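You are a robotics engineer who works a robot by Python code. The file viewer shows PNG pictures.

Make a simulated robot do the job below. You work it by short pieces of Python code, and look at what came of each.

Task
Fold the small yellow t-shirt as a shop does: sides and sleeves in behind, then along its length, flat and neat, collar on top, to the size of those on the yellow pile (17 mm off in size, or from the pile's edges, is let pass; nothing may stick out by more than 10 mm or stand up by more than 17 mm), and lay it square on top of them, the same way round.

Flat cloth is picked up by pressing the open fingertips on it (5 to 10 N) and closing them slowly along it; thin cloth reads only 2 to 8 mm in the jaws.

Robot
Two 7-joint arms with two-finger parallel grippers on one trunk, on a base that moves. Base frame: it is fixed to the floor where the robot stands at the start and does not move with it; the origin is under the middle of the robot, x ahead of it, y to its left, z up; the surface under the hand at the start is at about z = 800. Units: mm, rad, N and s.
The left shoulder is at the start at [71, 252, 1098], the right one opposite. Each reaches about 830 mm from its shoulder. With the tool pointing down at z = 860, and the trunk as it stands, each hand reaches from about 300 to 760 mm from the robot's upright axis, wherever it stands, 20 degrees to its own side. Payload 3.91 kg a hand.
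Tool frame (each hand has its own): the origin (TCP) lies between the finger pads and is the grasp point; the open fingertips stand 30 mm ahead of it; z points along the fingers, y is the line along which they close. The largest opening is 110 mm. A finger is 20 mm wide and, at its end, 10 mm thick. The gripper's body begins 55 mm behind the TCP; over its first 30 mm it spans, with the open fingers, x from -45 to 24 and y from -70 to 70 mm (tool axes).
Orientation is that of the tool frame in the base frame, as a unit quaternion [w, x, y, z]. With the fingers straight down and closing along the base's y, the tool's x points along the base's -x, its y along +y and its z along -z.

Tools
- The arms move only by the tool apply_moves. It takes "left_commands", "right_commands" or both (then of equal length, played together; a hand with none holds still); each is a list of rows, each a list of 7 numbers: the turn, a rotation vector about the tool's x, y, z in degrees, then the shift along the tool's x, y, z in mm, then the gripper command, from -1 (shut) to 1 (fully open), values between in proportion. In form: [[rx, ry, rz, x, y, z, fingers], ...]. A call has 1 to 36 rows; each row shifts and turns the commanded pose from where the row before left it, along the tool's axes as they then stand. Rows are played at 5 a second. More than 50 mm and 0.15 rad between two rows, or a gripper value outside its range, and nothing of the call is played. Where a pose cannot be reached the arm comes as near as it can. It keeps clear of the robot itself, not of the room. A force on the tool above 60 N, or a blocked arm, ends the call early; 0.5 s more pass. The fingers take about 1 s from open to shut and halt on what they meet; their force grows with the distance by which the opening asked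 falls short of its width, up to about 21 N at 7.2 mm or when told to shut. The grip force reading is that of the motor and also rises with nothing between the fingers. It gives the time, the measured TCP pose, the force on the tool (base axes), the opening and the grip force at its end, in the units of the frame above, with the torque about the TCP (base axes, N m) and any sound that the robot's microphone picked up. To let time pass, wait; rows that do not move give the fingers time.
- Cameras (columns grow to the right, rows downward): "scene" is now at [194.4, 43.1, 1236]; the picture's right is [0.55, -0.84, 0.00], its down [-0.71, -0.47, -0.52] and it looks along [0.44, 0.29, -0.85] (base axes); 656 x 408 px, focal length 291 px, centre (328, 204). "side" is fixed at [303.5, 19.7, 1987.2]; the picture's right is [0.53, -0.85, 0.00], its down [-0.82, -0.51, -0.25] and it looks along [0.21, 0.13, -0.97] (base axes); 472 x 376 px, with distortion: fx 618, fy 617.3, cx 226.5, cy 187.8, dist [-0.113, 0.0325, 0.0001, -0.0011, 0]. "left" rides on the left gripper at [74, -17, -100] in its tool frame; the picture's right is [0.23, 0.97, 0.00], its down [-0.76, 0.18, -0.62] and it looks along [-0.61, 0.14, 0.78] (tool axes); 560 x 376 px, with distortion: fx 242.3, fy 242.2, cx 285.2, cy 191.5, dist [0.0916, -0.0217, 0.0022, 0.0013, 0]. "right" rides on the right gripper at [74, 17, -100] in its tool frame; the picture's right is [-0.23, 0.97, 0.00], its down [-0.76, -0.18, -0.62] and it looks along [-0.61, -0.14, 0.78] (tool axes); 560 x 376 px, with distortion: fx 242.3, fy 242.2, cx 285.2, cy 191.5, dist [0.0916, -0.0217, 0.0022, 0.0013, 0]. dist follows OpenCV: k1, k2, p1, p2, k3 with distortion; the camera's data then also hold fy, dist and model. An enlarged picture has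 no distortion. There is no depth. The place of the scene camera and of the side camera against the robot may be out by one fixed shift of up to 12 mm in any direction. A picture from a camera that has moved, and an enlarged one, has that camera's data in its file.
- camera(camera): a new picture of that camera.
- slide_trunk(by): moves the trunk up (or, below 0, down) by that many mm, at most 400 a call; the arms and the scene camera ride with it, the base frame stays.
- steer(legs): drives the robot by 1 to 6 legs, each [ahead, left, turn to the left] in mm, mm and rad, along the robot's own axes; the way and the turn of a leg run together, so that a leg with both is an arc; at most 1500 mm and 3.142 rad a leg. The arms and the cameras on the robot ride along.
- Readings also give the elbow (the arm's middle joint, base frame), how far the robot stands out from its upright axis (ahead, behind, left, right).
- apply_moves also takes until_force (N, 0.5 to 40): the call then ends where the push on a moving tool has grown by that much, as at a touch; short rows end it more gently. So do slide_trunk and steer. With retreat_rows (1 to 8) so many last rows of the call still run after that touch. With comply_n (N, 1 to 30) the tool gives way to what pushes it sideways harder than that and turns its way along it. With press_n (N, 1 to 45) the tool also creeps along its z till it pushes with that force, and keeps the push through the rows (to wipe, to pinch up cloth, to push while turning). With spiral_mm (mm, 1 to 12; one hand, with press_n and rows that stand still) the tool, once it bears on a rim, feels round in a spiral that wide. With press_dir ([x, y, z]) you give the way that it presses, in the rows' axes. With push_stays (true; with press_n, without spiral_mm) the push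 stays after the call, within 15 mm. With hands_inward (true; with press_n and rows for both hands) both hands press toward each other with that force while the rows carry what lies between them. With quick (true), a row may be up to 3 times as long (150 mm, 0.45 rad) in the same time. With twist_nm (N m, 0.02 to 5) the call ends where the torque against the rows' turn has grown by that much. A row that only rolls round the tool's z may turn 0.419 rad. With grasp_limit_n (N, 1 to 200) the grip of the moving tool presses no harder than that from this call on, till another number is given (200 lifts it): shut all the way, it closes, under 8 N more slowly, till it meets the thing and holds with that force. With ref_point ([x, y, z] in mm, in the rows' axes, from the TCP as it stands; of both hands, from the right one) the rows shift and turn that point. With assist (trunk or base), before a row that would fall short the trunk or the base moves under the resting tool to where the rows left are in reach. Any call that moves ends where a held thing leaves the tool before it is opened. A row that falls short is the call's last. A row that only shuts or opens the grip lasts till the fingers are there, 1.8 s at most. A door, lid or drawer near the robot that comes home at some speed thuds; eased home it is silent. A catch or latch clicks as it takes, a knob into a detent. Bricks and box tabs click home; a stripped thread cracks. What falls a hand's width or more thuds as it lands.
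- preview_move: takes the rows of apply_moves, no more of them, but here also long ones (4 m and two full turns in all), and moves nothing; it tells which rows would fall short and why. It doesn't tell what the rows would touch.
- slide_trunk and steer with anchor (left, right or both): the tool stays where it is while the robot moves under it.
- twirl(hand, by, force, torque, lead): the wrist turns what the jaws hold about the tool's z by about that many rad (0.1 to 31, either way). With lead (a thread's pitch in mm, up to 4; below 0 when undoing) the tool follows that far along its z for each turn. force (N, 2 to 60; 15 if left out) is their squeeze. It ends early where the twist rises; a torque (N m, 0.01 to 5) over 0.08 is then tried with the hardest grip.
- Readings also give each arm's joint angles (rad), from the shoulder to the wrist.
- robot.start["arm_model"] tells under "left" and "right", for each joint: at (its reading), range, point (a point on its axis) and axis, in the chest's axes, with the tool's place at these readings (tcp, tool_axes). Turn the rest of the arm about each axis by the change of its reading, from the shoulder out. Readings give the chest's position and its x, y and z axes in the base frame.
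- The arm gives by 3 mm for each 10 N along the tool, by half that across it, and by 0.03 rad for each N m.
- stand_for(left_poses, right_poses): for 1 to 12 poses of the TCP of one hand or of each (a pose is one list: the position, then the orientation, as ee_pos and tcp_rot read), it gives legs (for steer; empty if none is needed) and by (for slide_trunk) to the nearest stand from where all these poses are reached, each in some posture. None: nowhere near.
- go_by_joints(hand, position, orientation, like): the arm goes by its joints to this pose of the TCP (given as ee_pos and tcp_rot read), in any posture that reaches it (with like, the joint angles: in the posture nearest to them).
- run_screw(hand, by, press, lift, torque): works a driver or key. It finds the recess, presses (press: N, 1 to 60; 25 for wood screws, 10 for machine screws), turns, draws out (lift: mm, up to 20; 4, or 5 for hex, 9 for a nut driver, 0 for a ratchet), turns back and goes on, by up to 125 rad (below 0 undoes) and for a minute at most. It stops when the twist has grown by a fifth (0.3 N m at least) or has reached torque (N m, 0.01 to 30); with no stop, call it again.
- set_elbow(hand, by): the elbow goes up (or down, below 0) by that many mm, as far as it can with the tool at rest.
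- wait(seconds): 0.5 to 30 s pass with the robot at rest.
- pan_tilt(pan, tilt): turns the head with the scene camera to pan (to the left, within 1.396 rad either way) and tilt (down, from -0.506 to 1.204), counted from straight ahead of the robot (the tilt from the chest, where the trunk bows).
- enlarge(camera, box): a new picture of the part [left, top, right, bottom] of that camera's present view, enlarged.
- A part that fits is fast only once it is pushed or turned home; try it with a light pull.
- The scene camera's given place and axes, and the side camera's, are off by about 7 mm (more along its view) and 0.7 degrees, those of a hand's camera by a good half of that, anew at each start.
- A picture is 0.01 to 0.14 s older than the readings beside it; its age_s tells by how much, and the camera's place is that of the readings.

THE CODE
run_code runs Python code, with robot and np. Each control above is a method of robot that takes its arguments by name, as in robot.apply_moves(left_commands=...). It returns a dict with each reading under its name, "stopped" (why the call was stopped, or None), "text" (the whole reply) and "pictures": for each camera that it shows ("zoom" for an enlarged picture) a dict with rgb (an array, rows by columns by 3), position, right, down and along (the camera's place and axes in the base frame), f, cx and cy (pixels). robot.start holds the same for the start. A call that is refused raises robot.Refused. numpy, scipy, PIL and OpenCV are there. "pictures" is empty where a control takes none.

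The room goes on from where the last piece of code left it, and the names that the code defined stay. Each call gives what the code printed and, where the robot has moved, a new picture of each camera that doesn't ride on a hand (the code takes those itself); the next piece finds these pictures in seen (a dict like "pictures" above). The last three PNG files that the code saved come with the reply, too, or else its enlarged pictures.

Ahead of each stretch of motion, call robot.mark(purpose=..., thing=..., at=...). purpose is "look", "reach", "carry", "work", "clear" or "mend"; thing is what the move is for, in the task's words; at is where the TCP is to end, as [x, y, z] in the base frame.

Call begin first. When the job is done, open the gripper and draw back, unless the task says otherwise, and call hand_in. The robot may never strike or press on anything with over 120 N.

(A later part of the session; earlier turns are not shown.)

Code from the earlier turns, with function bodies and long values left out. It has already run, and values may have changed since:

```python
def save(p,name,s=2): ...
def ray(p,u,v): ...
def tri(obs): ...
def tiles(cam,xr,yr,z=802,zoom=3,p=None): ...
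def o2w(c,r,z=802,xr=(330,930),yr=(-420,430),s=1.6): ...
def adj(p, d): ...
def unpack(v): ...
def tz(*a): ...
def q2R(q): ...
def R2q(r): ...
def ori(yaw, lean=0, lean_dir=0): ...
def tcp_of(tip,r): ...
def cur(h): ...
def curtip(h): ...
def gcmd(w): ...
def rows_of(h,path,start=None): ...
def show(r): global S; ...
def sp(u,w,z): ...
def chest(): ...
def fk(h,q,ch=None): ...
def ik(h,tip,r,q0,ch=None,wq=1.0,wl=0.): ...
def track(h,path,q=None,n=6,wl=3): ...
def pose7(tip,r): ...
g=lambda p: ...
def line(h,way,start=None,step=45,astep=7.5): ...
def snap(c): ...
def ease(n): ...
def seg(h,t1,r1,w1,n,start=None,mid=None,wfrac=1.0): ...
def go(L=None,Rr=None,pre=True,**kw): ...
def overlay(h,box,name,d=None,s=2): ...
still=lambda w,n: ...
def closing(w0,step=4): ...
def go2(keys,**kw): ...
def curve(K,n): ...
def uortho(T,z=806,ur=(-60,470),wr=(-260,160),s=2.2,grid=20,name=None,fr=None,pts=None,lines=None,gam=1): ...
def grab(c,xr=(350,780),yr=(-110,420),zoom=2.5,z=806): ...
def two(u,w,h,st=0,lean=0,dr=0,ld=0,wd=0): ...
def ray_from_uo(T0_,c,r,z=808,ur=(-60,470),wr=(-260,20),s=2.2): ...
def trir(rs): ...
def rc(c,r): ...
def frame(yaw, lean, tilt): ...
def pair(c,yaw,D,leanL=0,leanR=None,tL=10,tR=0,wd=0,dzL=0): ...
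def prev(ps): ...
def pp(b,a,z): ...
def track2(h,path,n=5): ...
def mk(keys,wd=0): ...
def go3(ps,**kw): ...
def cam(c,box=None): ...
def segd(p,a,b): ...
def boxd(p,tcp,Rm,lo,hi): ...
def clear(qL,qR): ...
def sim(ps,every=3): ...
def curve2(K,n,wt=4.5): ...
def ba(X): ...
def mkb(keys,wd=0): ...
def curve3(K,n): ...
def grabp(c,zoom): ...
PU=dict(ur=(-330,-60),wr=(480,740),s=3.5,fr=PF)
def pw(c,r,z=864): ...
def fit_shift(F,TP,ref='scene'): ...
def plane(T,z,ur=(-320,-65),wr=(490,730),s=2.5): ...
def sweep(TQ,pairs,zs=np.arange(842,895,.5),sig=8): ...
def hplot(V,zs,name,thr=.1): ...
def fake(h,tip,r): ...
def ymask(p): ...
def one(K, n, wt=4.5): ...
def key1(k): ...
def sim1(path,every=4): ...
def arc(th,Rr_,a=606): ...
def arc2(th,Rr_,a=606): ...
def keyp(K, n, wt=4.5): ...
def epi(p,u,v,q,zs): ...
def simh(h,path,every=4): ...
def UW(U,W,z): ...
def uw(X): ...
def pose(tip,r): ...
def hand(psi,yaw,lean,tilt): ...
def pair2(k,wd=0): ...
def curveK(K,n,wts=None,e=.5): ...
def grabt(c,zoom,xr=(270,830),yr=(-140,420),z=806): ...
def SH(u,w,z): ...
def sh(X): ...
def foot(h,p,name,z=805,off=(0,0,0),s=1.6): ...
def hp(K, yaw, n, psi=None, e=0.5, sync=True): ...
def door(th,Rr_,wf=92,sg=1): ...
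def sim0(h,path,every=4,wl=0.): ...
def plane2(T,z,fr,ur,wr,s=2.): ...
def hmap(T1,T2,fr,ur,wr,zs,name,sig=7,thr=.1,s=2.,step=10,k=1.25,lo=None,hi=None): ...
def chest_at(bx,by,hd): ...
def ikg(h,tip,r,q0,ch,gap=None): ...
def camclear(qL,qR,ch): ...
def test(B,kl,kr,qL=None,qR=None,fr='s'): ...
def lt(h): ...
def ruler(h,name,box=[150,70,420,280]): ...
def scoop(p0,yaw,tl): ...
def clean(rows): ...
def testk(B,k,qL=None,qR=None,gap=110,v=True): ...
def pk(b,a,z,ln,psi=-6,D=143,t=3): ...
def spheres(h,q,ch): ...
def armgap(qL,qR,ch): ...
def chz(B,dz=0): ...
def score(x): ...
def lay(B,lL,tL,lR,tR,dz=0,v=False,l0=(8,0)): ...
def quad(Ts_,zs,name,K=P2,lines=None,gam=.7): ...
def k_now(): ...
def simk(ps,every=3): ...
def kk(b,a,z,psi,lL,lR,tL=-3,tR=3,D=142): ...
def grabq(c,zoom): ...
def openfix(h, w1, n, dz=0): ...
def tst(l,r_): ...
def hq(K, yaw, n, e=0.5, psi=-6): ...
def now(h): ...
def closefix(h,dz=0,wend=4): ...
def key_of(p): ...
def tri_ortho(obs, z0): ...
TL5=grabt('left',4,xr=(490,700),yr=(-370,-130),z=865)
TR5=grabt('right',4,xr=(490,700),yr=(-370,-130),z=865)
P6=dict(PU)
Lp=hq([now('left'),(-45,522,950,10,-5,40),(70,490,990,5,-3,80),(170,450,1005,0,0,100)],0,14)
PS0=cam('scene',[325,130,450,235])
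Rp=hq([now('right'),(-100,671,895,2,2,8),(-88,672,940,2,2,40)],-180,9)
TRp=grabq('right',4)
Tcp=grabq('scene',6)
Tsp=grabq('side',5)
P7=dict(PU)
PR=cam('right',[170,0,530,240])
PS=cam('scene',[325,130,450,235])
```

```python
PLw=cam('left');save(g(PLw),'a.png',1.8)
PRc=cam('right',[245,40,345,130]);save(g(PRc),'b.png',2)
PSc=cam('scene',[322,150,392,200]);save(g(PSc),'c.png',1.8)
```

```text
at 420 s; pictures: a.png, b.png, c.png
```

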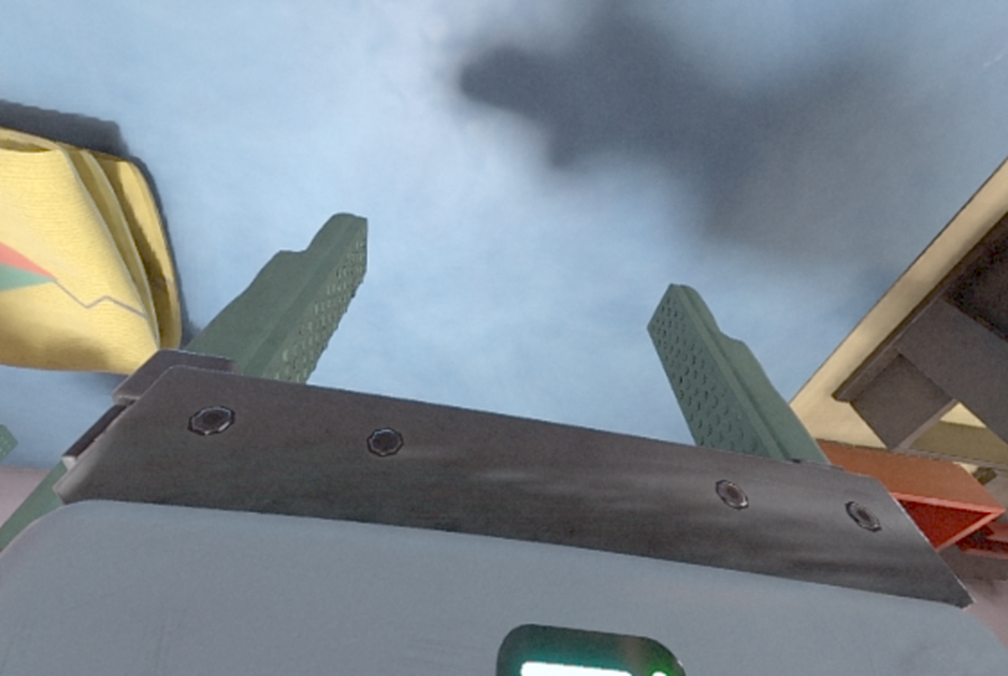

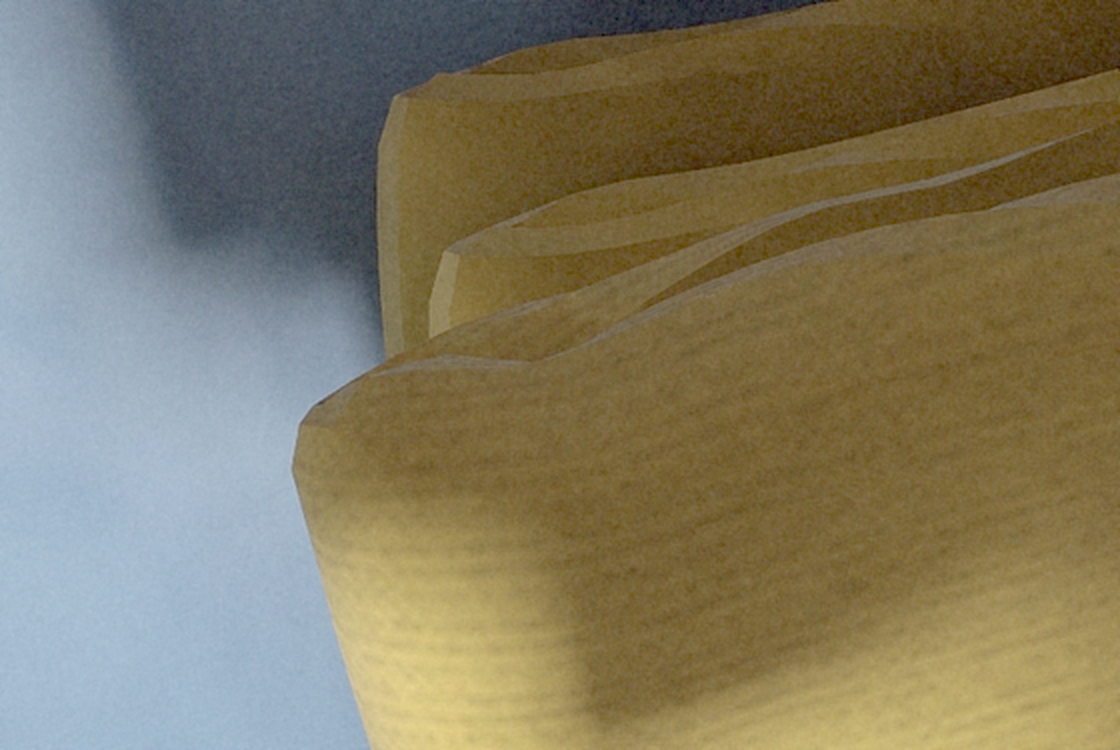

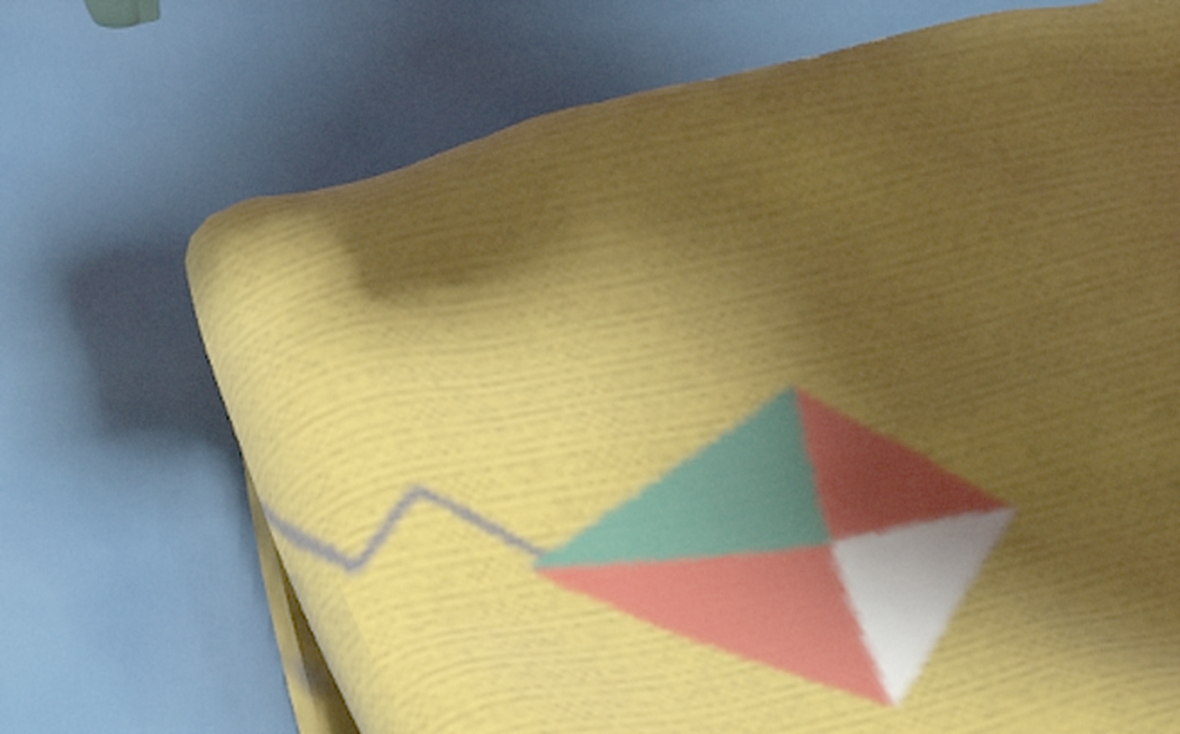

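```python
Rp=hq([now('right'),(-106,670,905,15,2,88),(-113,668,876,20,2,100),(-117,668,867.5,20,2,100)],-180,11)
simh('right',Rp,4)
robot.mark(purpose='work',thing='folded small yellow t-shirt: nudge it square on the pile',at=[float(x) for x in tcp_of(pp(-135,675,867.5),Rp[-1][1])])
r=go(None,Rp)
PR0=cam('right',[60,0,420,240]);save(g(PR0),'a.png',1.6)
Rp=hq([(-117,668,867.5,20,2,100),(-123,669,867.5,20,2,100),(-129,672,867.5,20,2,100),(-135,675,867.5,20,2,100)],-180,8,e=.3)
r=go(None,Rp,until_force=4)
print(now('right'))
PR=cam('right',[60,0,420,240]);save(g(PR),'b.png',1.6)
PS=cam('scene',[325,130,450,235]);save(g(PS),'c.png',1.8)
```

```text
3 [ 655. -175.  905.] 263 316 175 el [ 404. -258. 1196.] err 0.0 [ 1.6   0.01 -1.79  0.85 -1.71  1.5   0.72]
7 [ 652. -184.  872.] 250 319 196 el [ 404. -236. 1176.] err 0.0 [ 1.54 -0.06 -1.85  0.74 -1.77  1.49  0.71]
10 [ 652. -186.  868.] 251 321 196 el [ 403. -237. 1172.] err 0.0 [ 1.53 -0.05 -1.84  0.74 -1.78  1.49  0.71]
t 422.5 stopped None
left tip [ 464.7  121.5 1004.8] F [0.0, 0.1, -0.1] w 100.2 gf 0.0 q [1.611, 0.777, -1.52, 2.353, 1.47, -1.606, 1.74] elbow [518.0, 426.0, 1216.9]
right tip [ 650.9 -186.5  866.9] F [-0.8, -1.0, 0.5] w 101.0 gf 0.2 q [1.534, -0.045, -1.845, 0.752, -1.775, 1.482, 0.71] elbow [402.9, -240.0, 1173.1]
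t 424.5 stopped None
left tip [ 464.8  121.6 1004.8] F [-0.1, -0.1, -0.2] w 100.2 gf 0.0 q [1.611, 0.777, -1.52, 2.353, 1.47, -1.606, 1.74] elbow [518.0, 426.0, 1216.9]
right tip [ 657.5 -204.1  867.7] F [-0.7, -0.8, 0.8] w 101.0 gf 0.1 q [1.532, -0.045, -1.847, 0.695, -1.773, 1.477, 0.654] elbow [403.0, -240.1, 1171.9]
(np.float64(-134.2), np.float64(675.3), np.float64(867.7), np.float64(20.18022986644686), np.float64(2.064240094070654), 101.0)
at 425 s; pictures: scene, side, a.png, b.png, c.png
```

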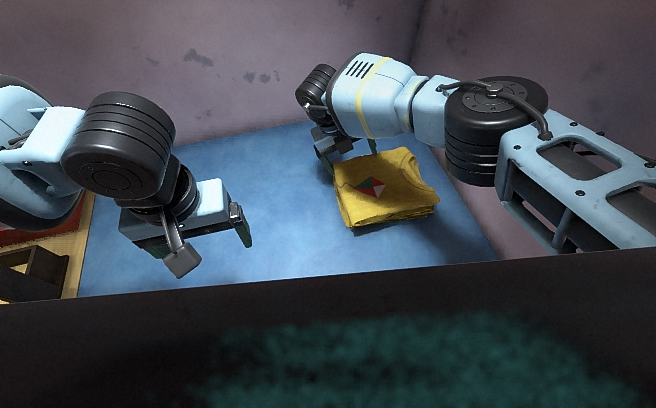

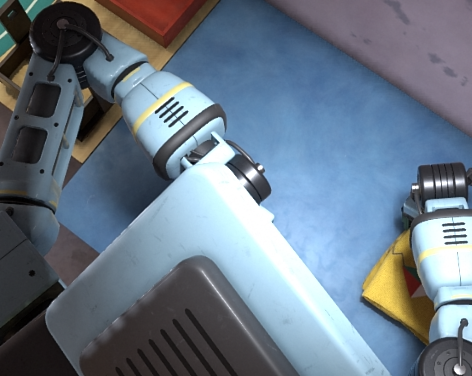

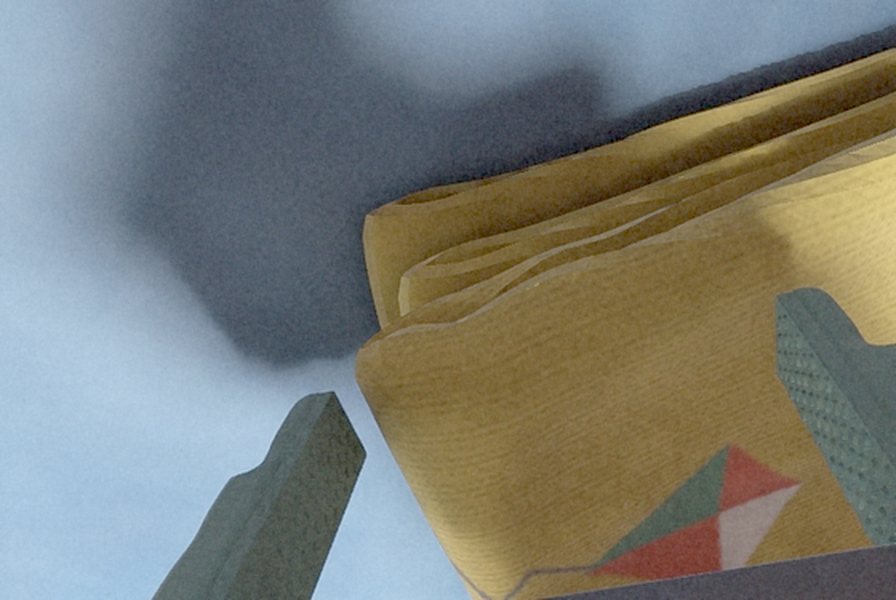

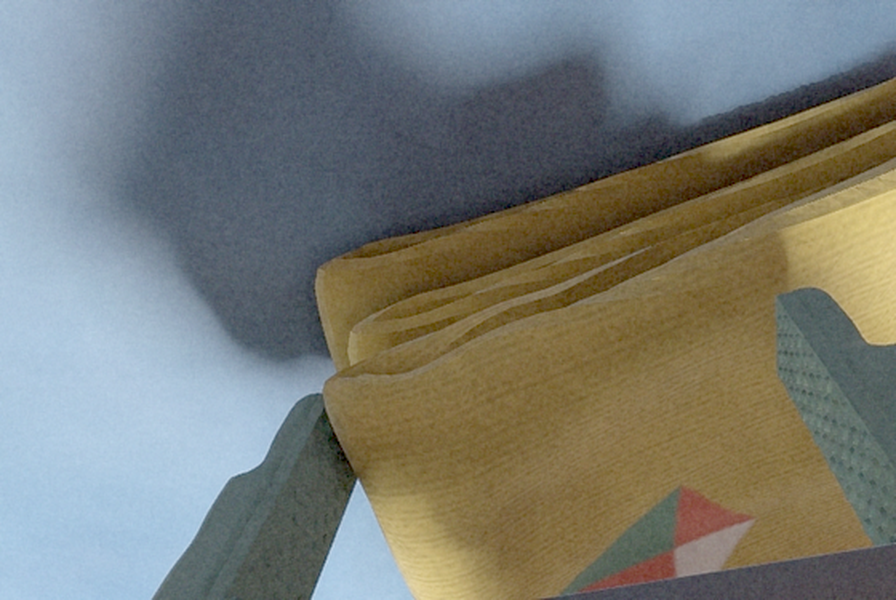

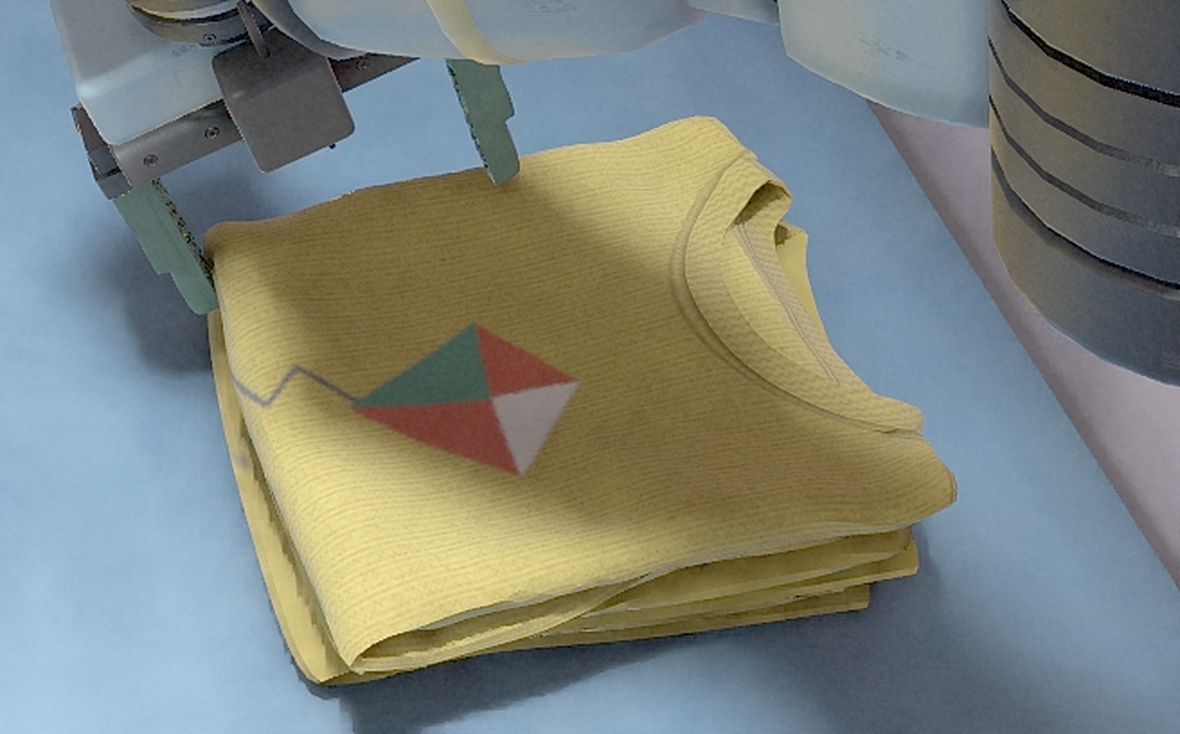

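```python
Rp=hq([now('right'),(-122,675,872,20,2,100),(-106,674,912,14,2,100),(-70,672,965,6,2,100)],-180,11)
robot.mark(purpose='clear',thing='folded small yellow t-shirt on the pile',at=[float(x) for x in tcp_of(Rp[-1][0],Rp[-1][1])])
r=go(None,Rp)
TRp=grabq('right',4);Tcp=grabq('scene',6);Tsp=grabq('side',5);TLp=grabq('left',4)
quad([TRp,Tcp,Tsp,TLp],[860]*4,'a.png',K=P7,gam=.6)
PLc=cam('left',[0,50,150,220]);save(g(PLc),'b.png',2)
PS=cam('scene',[325,130,450,235]);save(g(PS),'c.png',1.8)
print([ba(T[0]['position']) for T in(TRp,Tcp,Tsp,TLp)])
```

```text
t 427.3 stopped None
left tip [ 464.8  121.5 1004.7] F [0.0, 0.0, 0.2] w 100.2 gf 0.1 q [1.611, 0.777, -1.52, 2.353, 1.47, -1.606, 1.74] elbow [518.0, 426.0, 1216.9]
right tip [ 661.2 -140.6  965.1] F [-0.2, 0.1, 0.5] w 101.0 gf 0.1 q [1.672, 0.049, -1.67, 0.935, -1.625, 1.536, 0.731] elbow [405.0, -272.1, 1223.0]
[array([ -75.9,  749.3, 1093.3]), array([  41.4,  234.6, 1408.5]), array([  55.5,  294.1, 1992.1]), array([ 149.4,  377.1, 1132.6])]
at 427 s; pictures: scene, side, a.png, b.png, c.png
```

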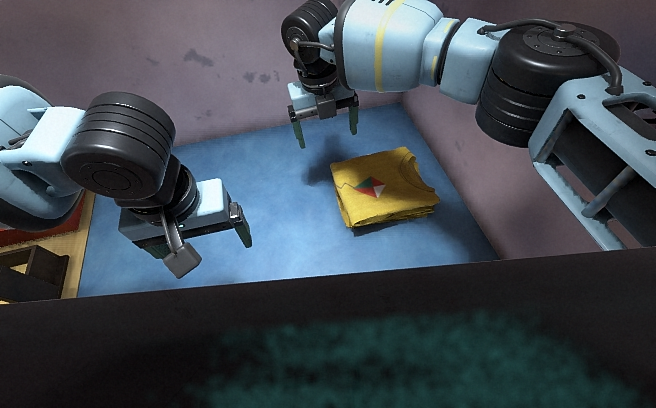

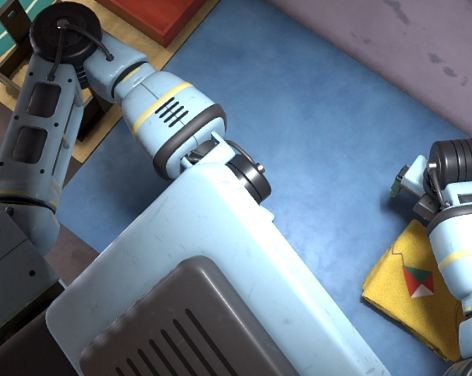

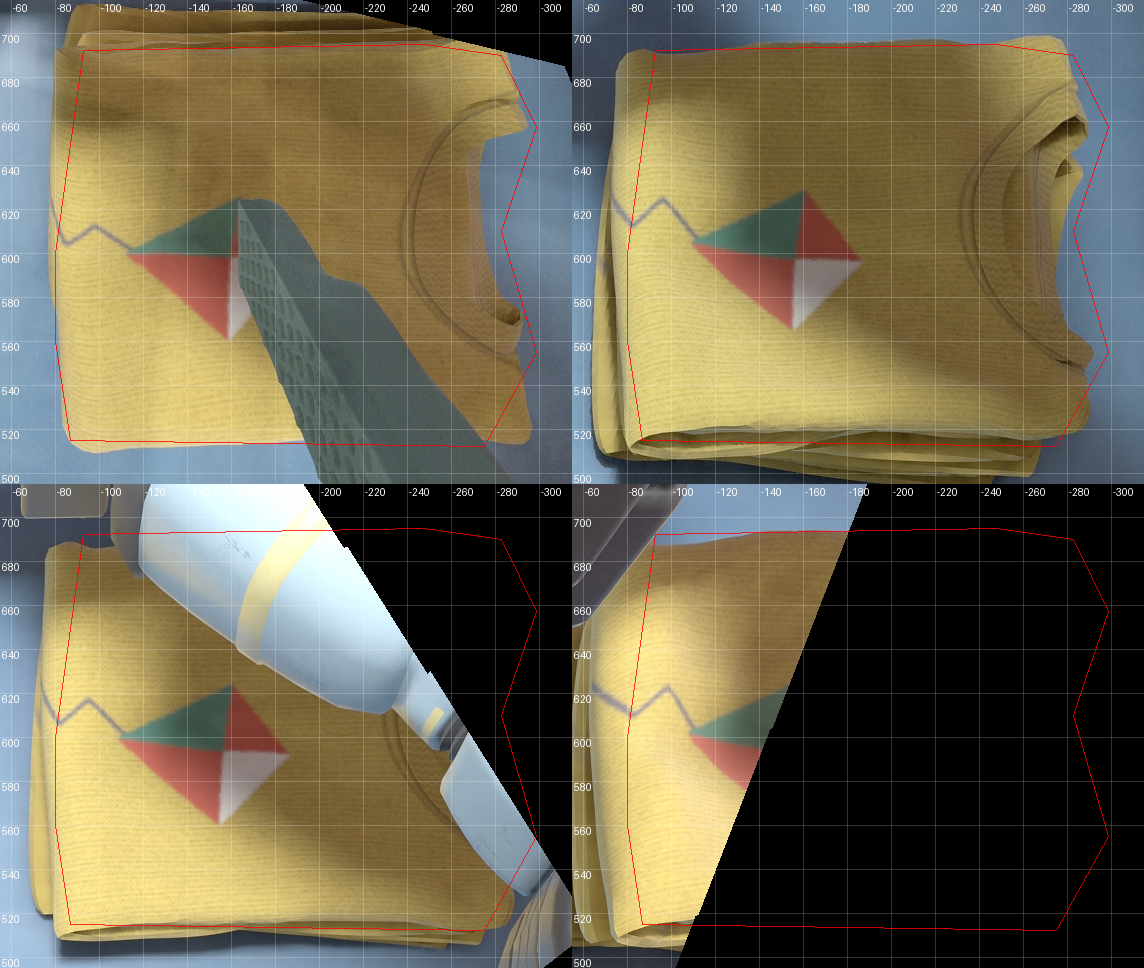

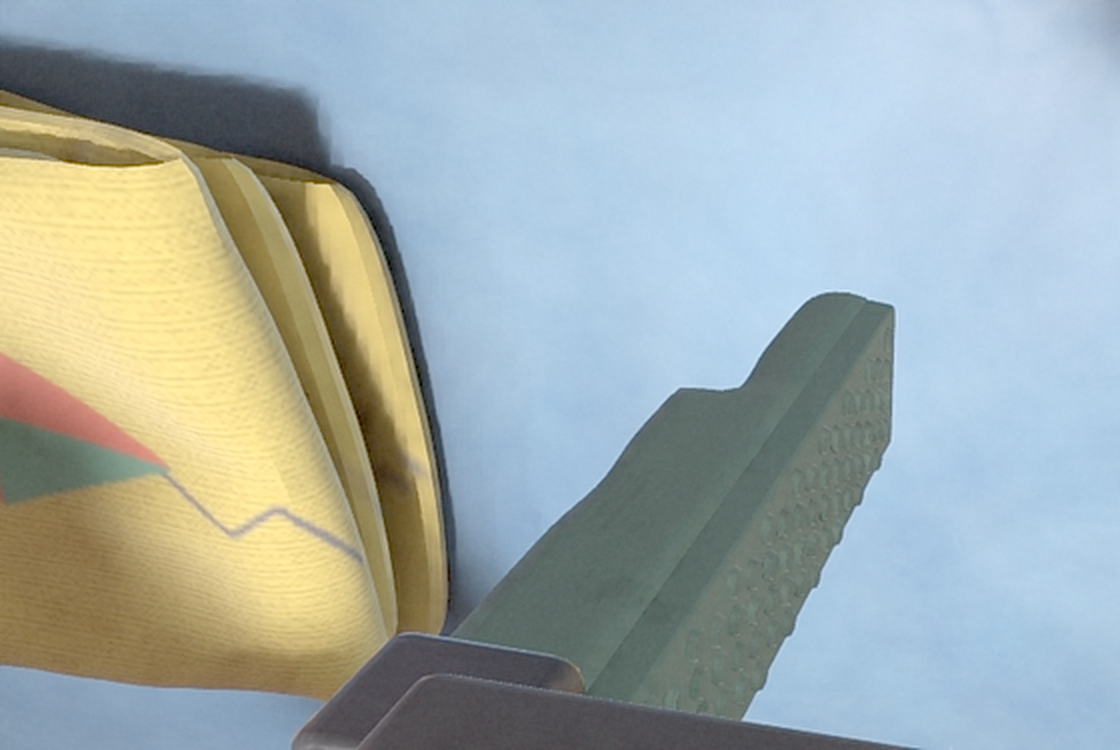

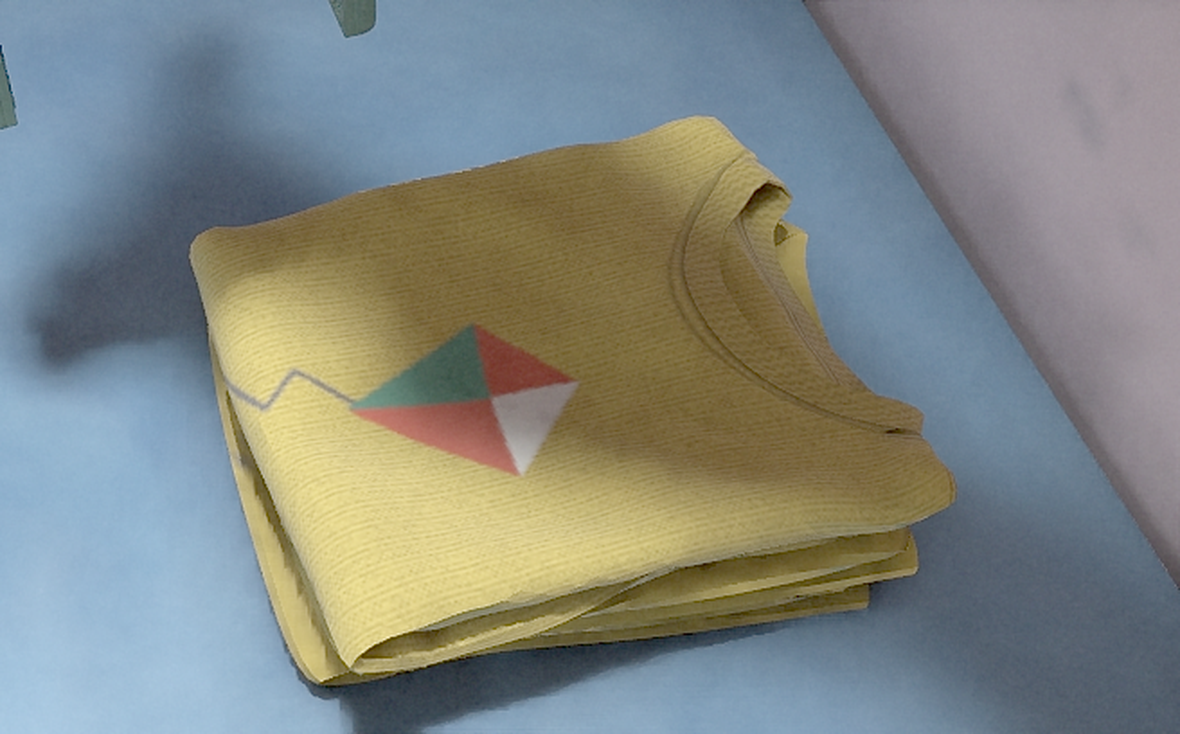

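```python
Rp=hq([now('right'),(-25,655,1000,4,1,106),(15,630,1025,0,0,110)],-180,10)
Lp=hq([now('left'),(195,440,1015,0,0,110)],0,10)
simk(list(zip(Lp,Rp)),5)
robot.mark(purpose='clear',thing='the yellow pile with the folded t-shirt',at=[float(x) for x in tcp_of(Rp[-1][0],Rp[-1][1])])
r=go(Lp,Rp)
Tcp=grabq('scene',6);Tsp=grabq('side',6)
quad([Tcp,Tsp],[860]*2,'a.png',K=P7,gam=.6)
PS=cam('scene',[320,125,455,240]);save(g(PS),'b.png',1.8)
PSd=cam('side',[345,205,472,376]);save(g(PSd),'c.png',2)
```

```text
4 [  78.6  549.9 1004.9] e 0.0 0.0 arm 150 wall 104 (14, 14) [ 1.69  0.82 -1.58  2.39  1.5  -1.56  1.73] [ 1.74  0.02 -1.67  1.03 -1.56  1.55  0.85]
9 [ 105.  535. 1020.] e 0.0 0.0 arm 121 wall 101 (14, 14) [ 1.74  0.87 -1.63  2.43  1.53 -1.53  1.72] [ 1.79  0.03 -1.65  1.17 -1.5   1.51  0.97]
t 430.0 stopped None
left tip [ 458.2  148.4 1015. ] F [0.1, 0.0, 0.1] w 109.9 gf 0.0 q [1.621, 0.873, -1.497, 2.426, 1.499, -1.614, 1.71] elbow [504.0, 454.1, 1223.0]
right tip [ 628.3  -50.6 1025.7] F [-0.3, 0.1, 0.1] w 107.5 gf 0.0 q [1.744, 0.03, -1.583, 1.169, -1.567, 1.559, 0.976] elbow [406.9, -266.0, 1249.1]
at 430 s; pictures: scene, side, a.png, b.png, c.png
```

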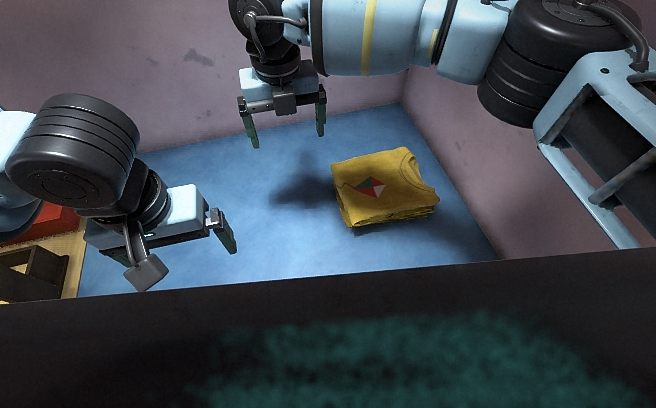

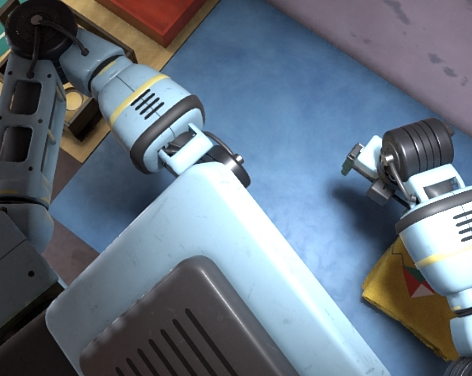

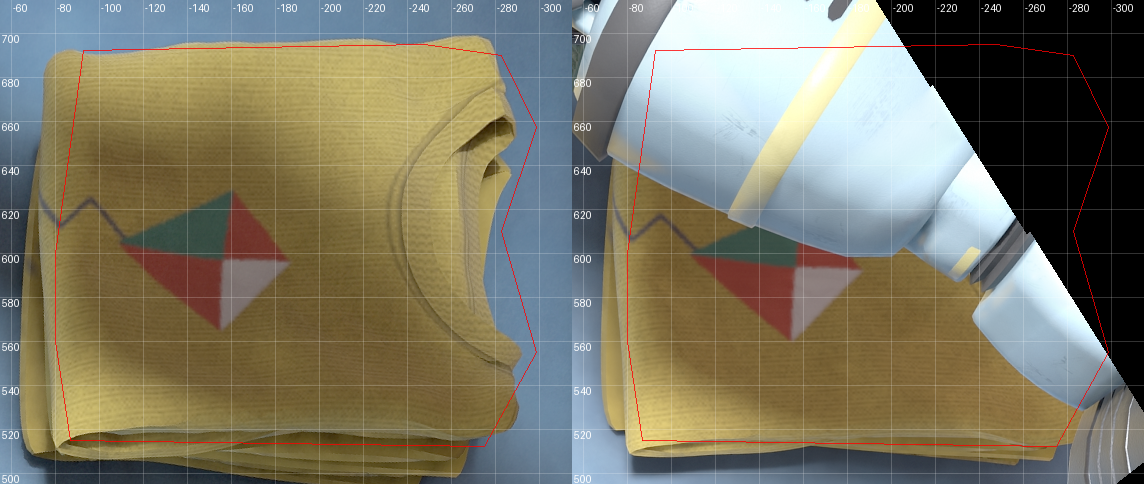

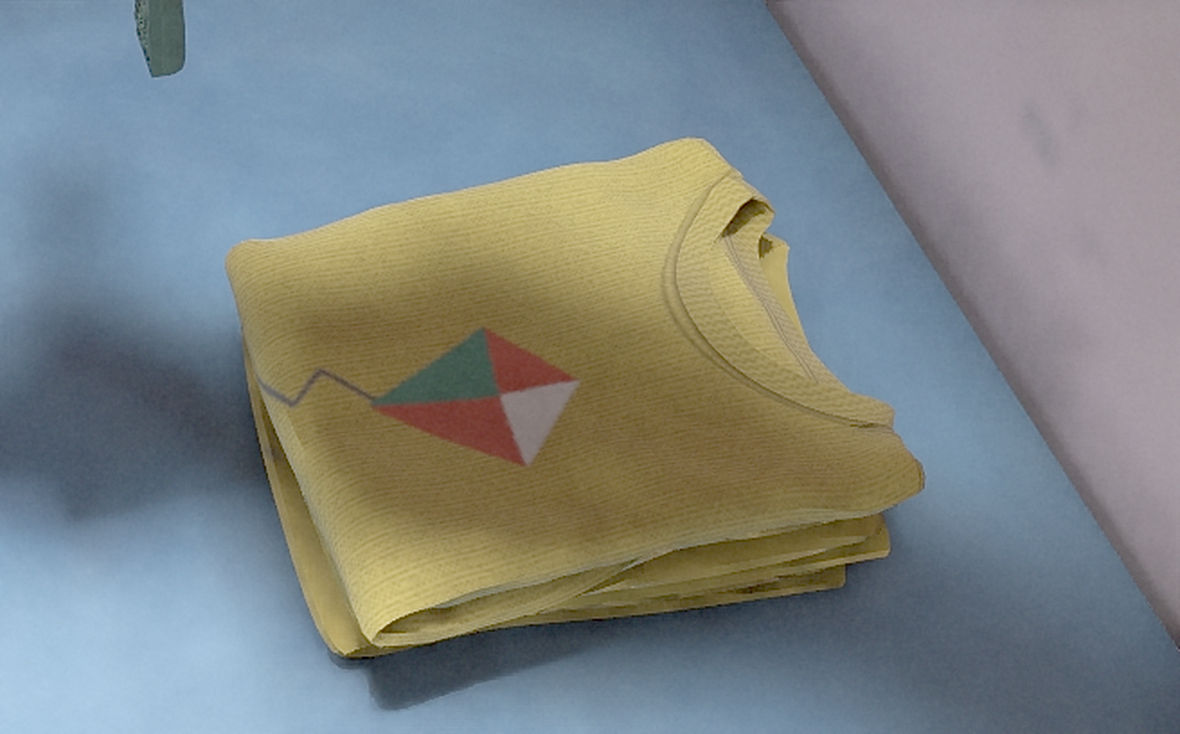

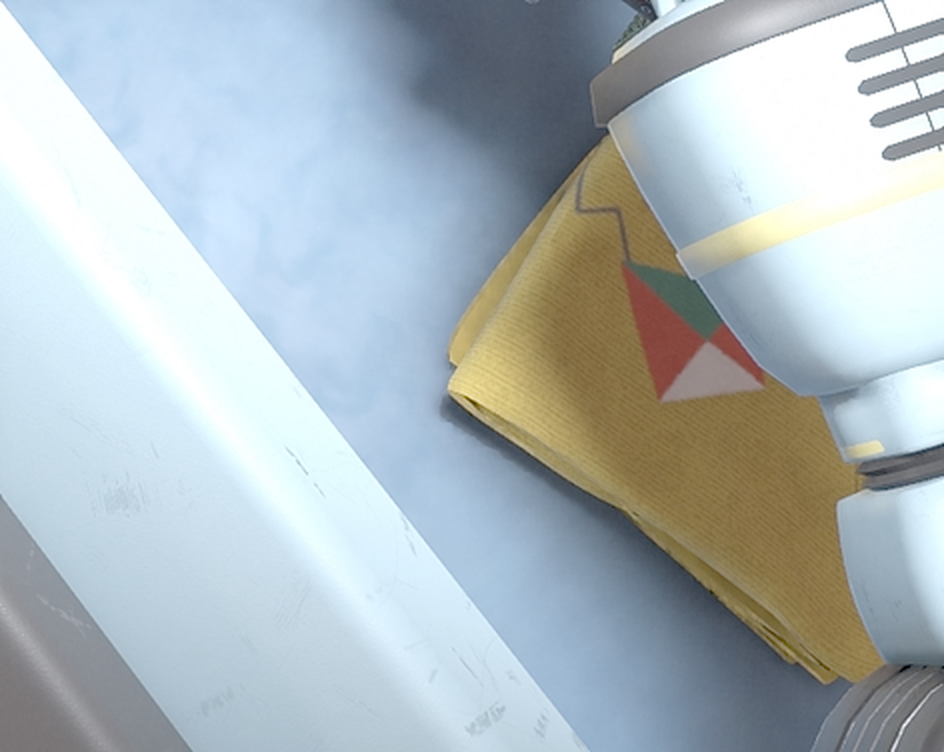

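Request:
hand_in()

```text
Handed in.
```

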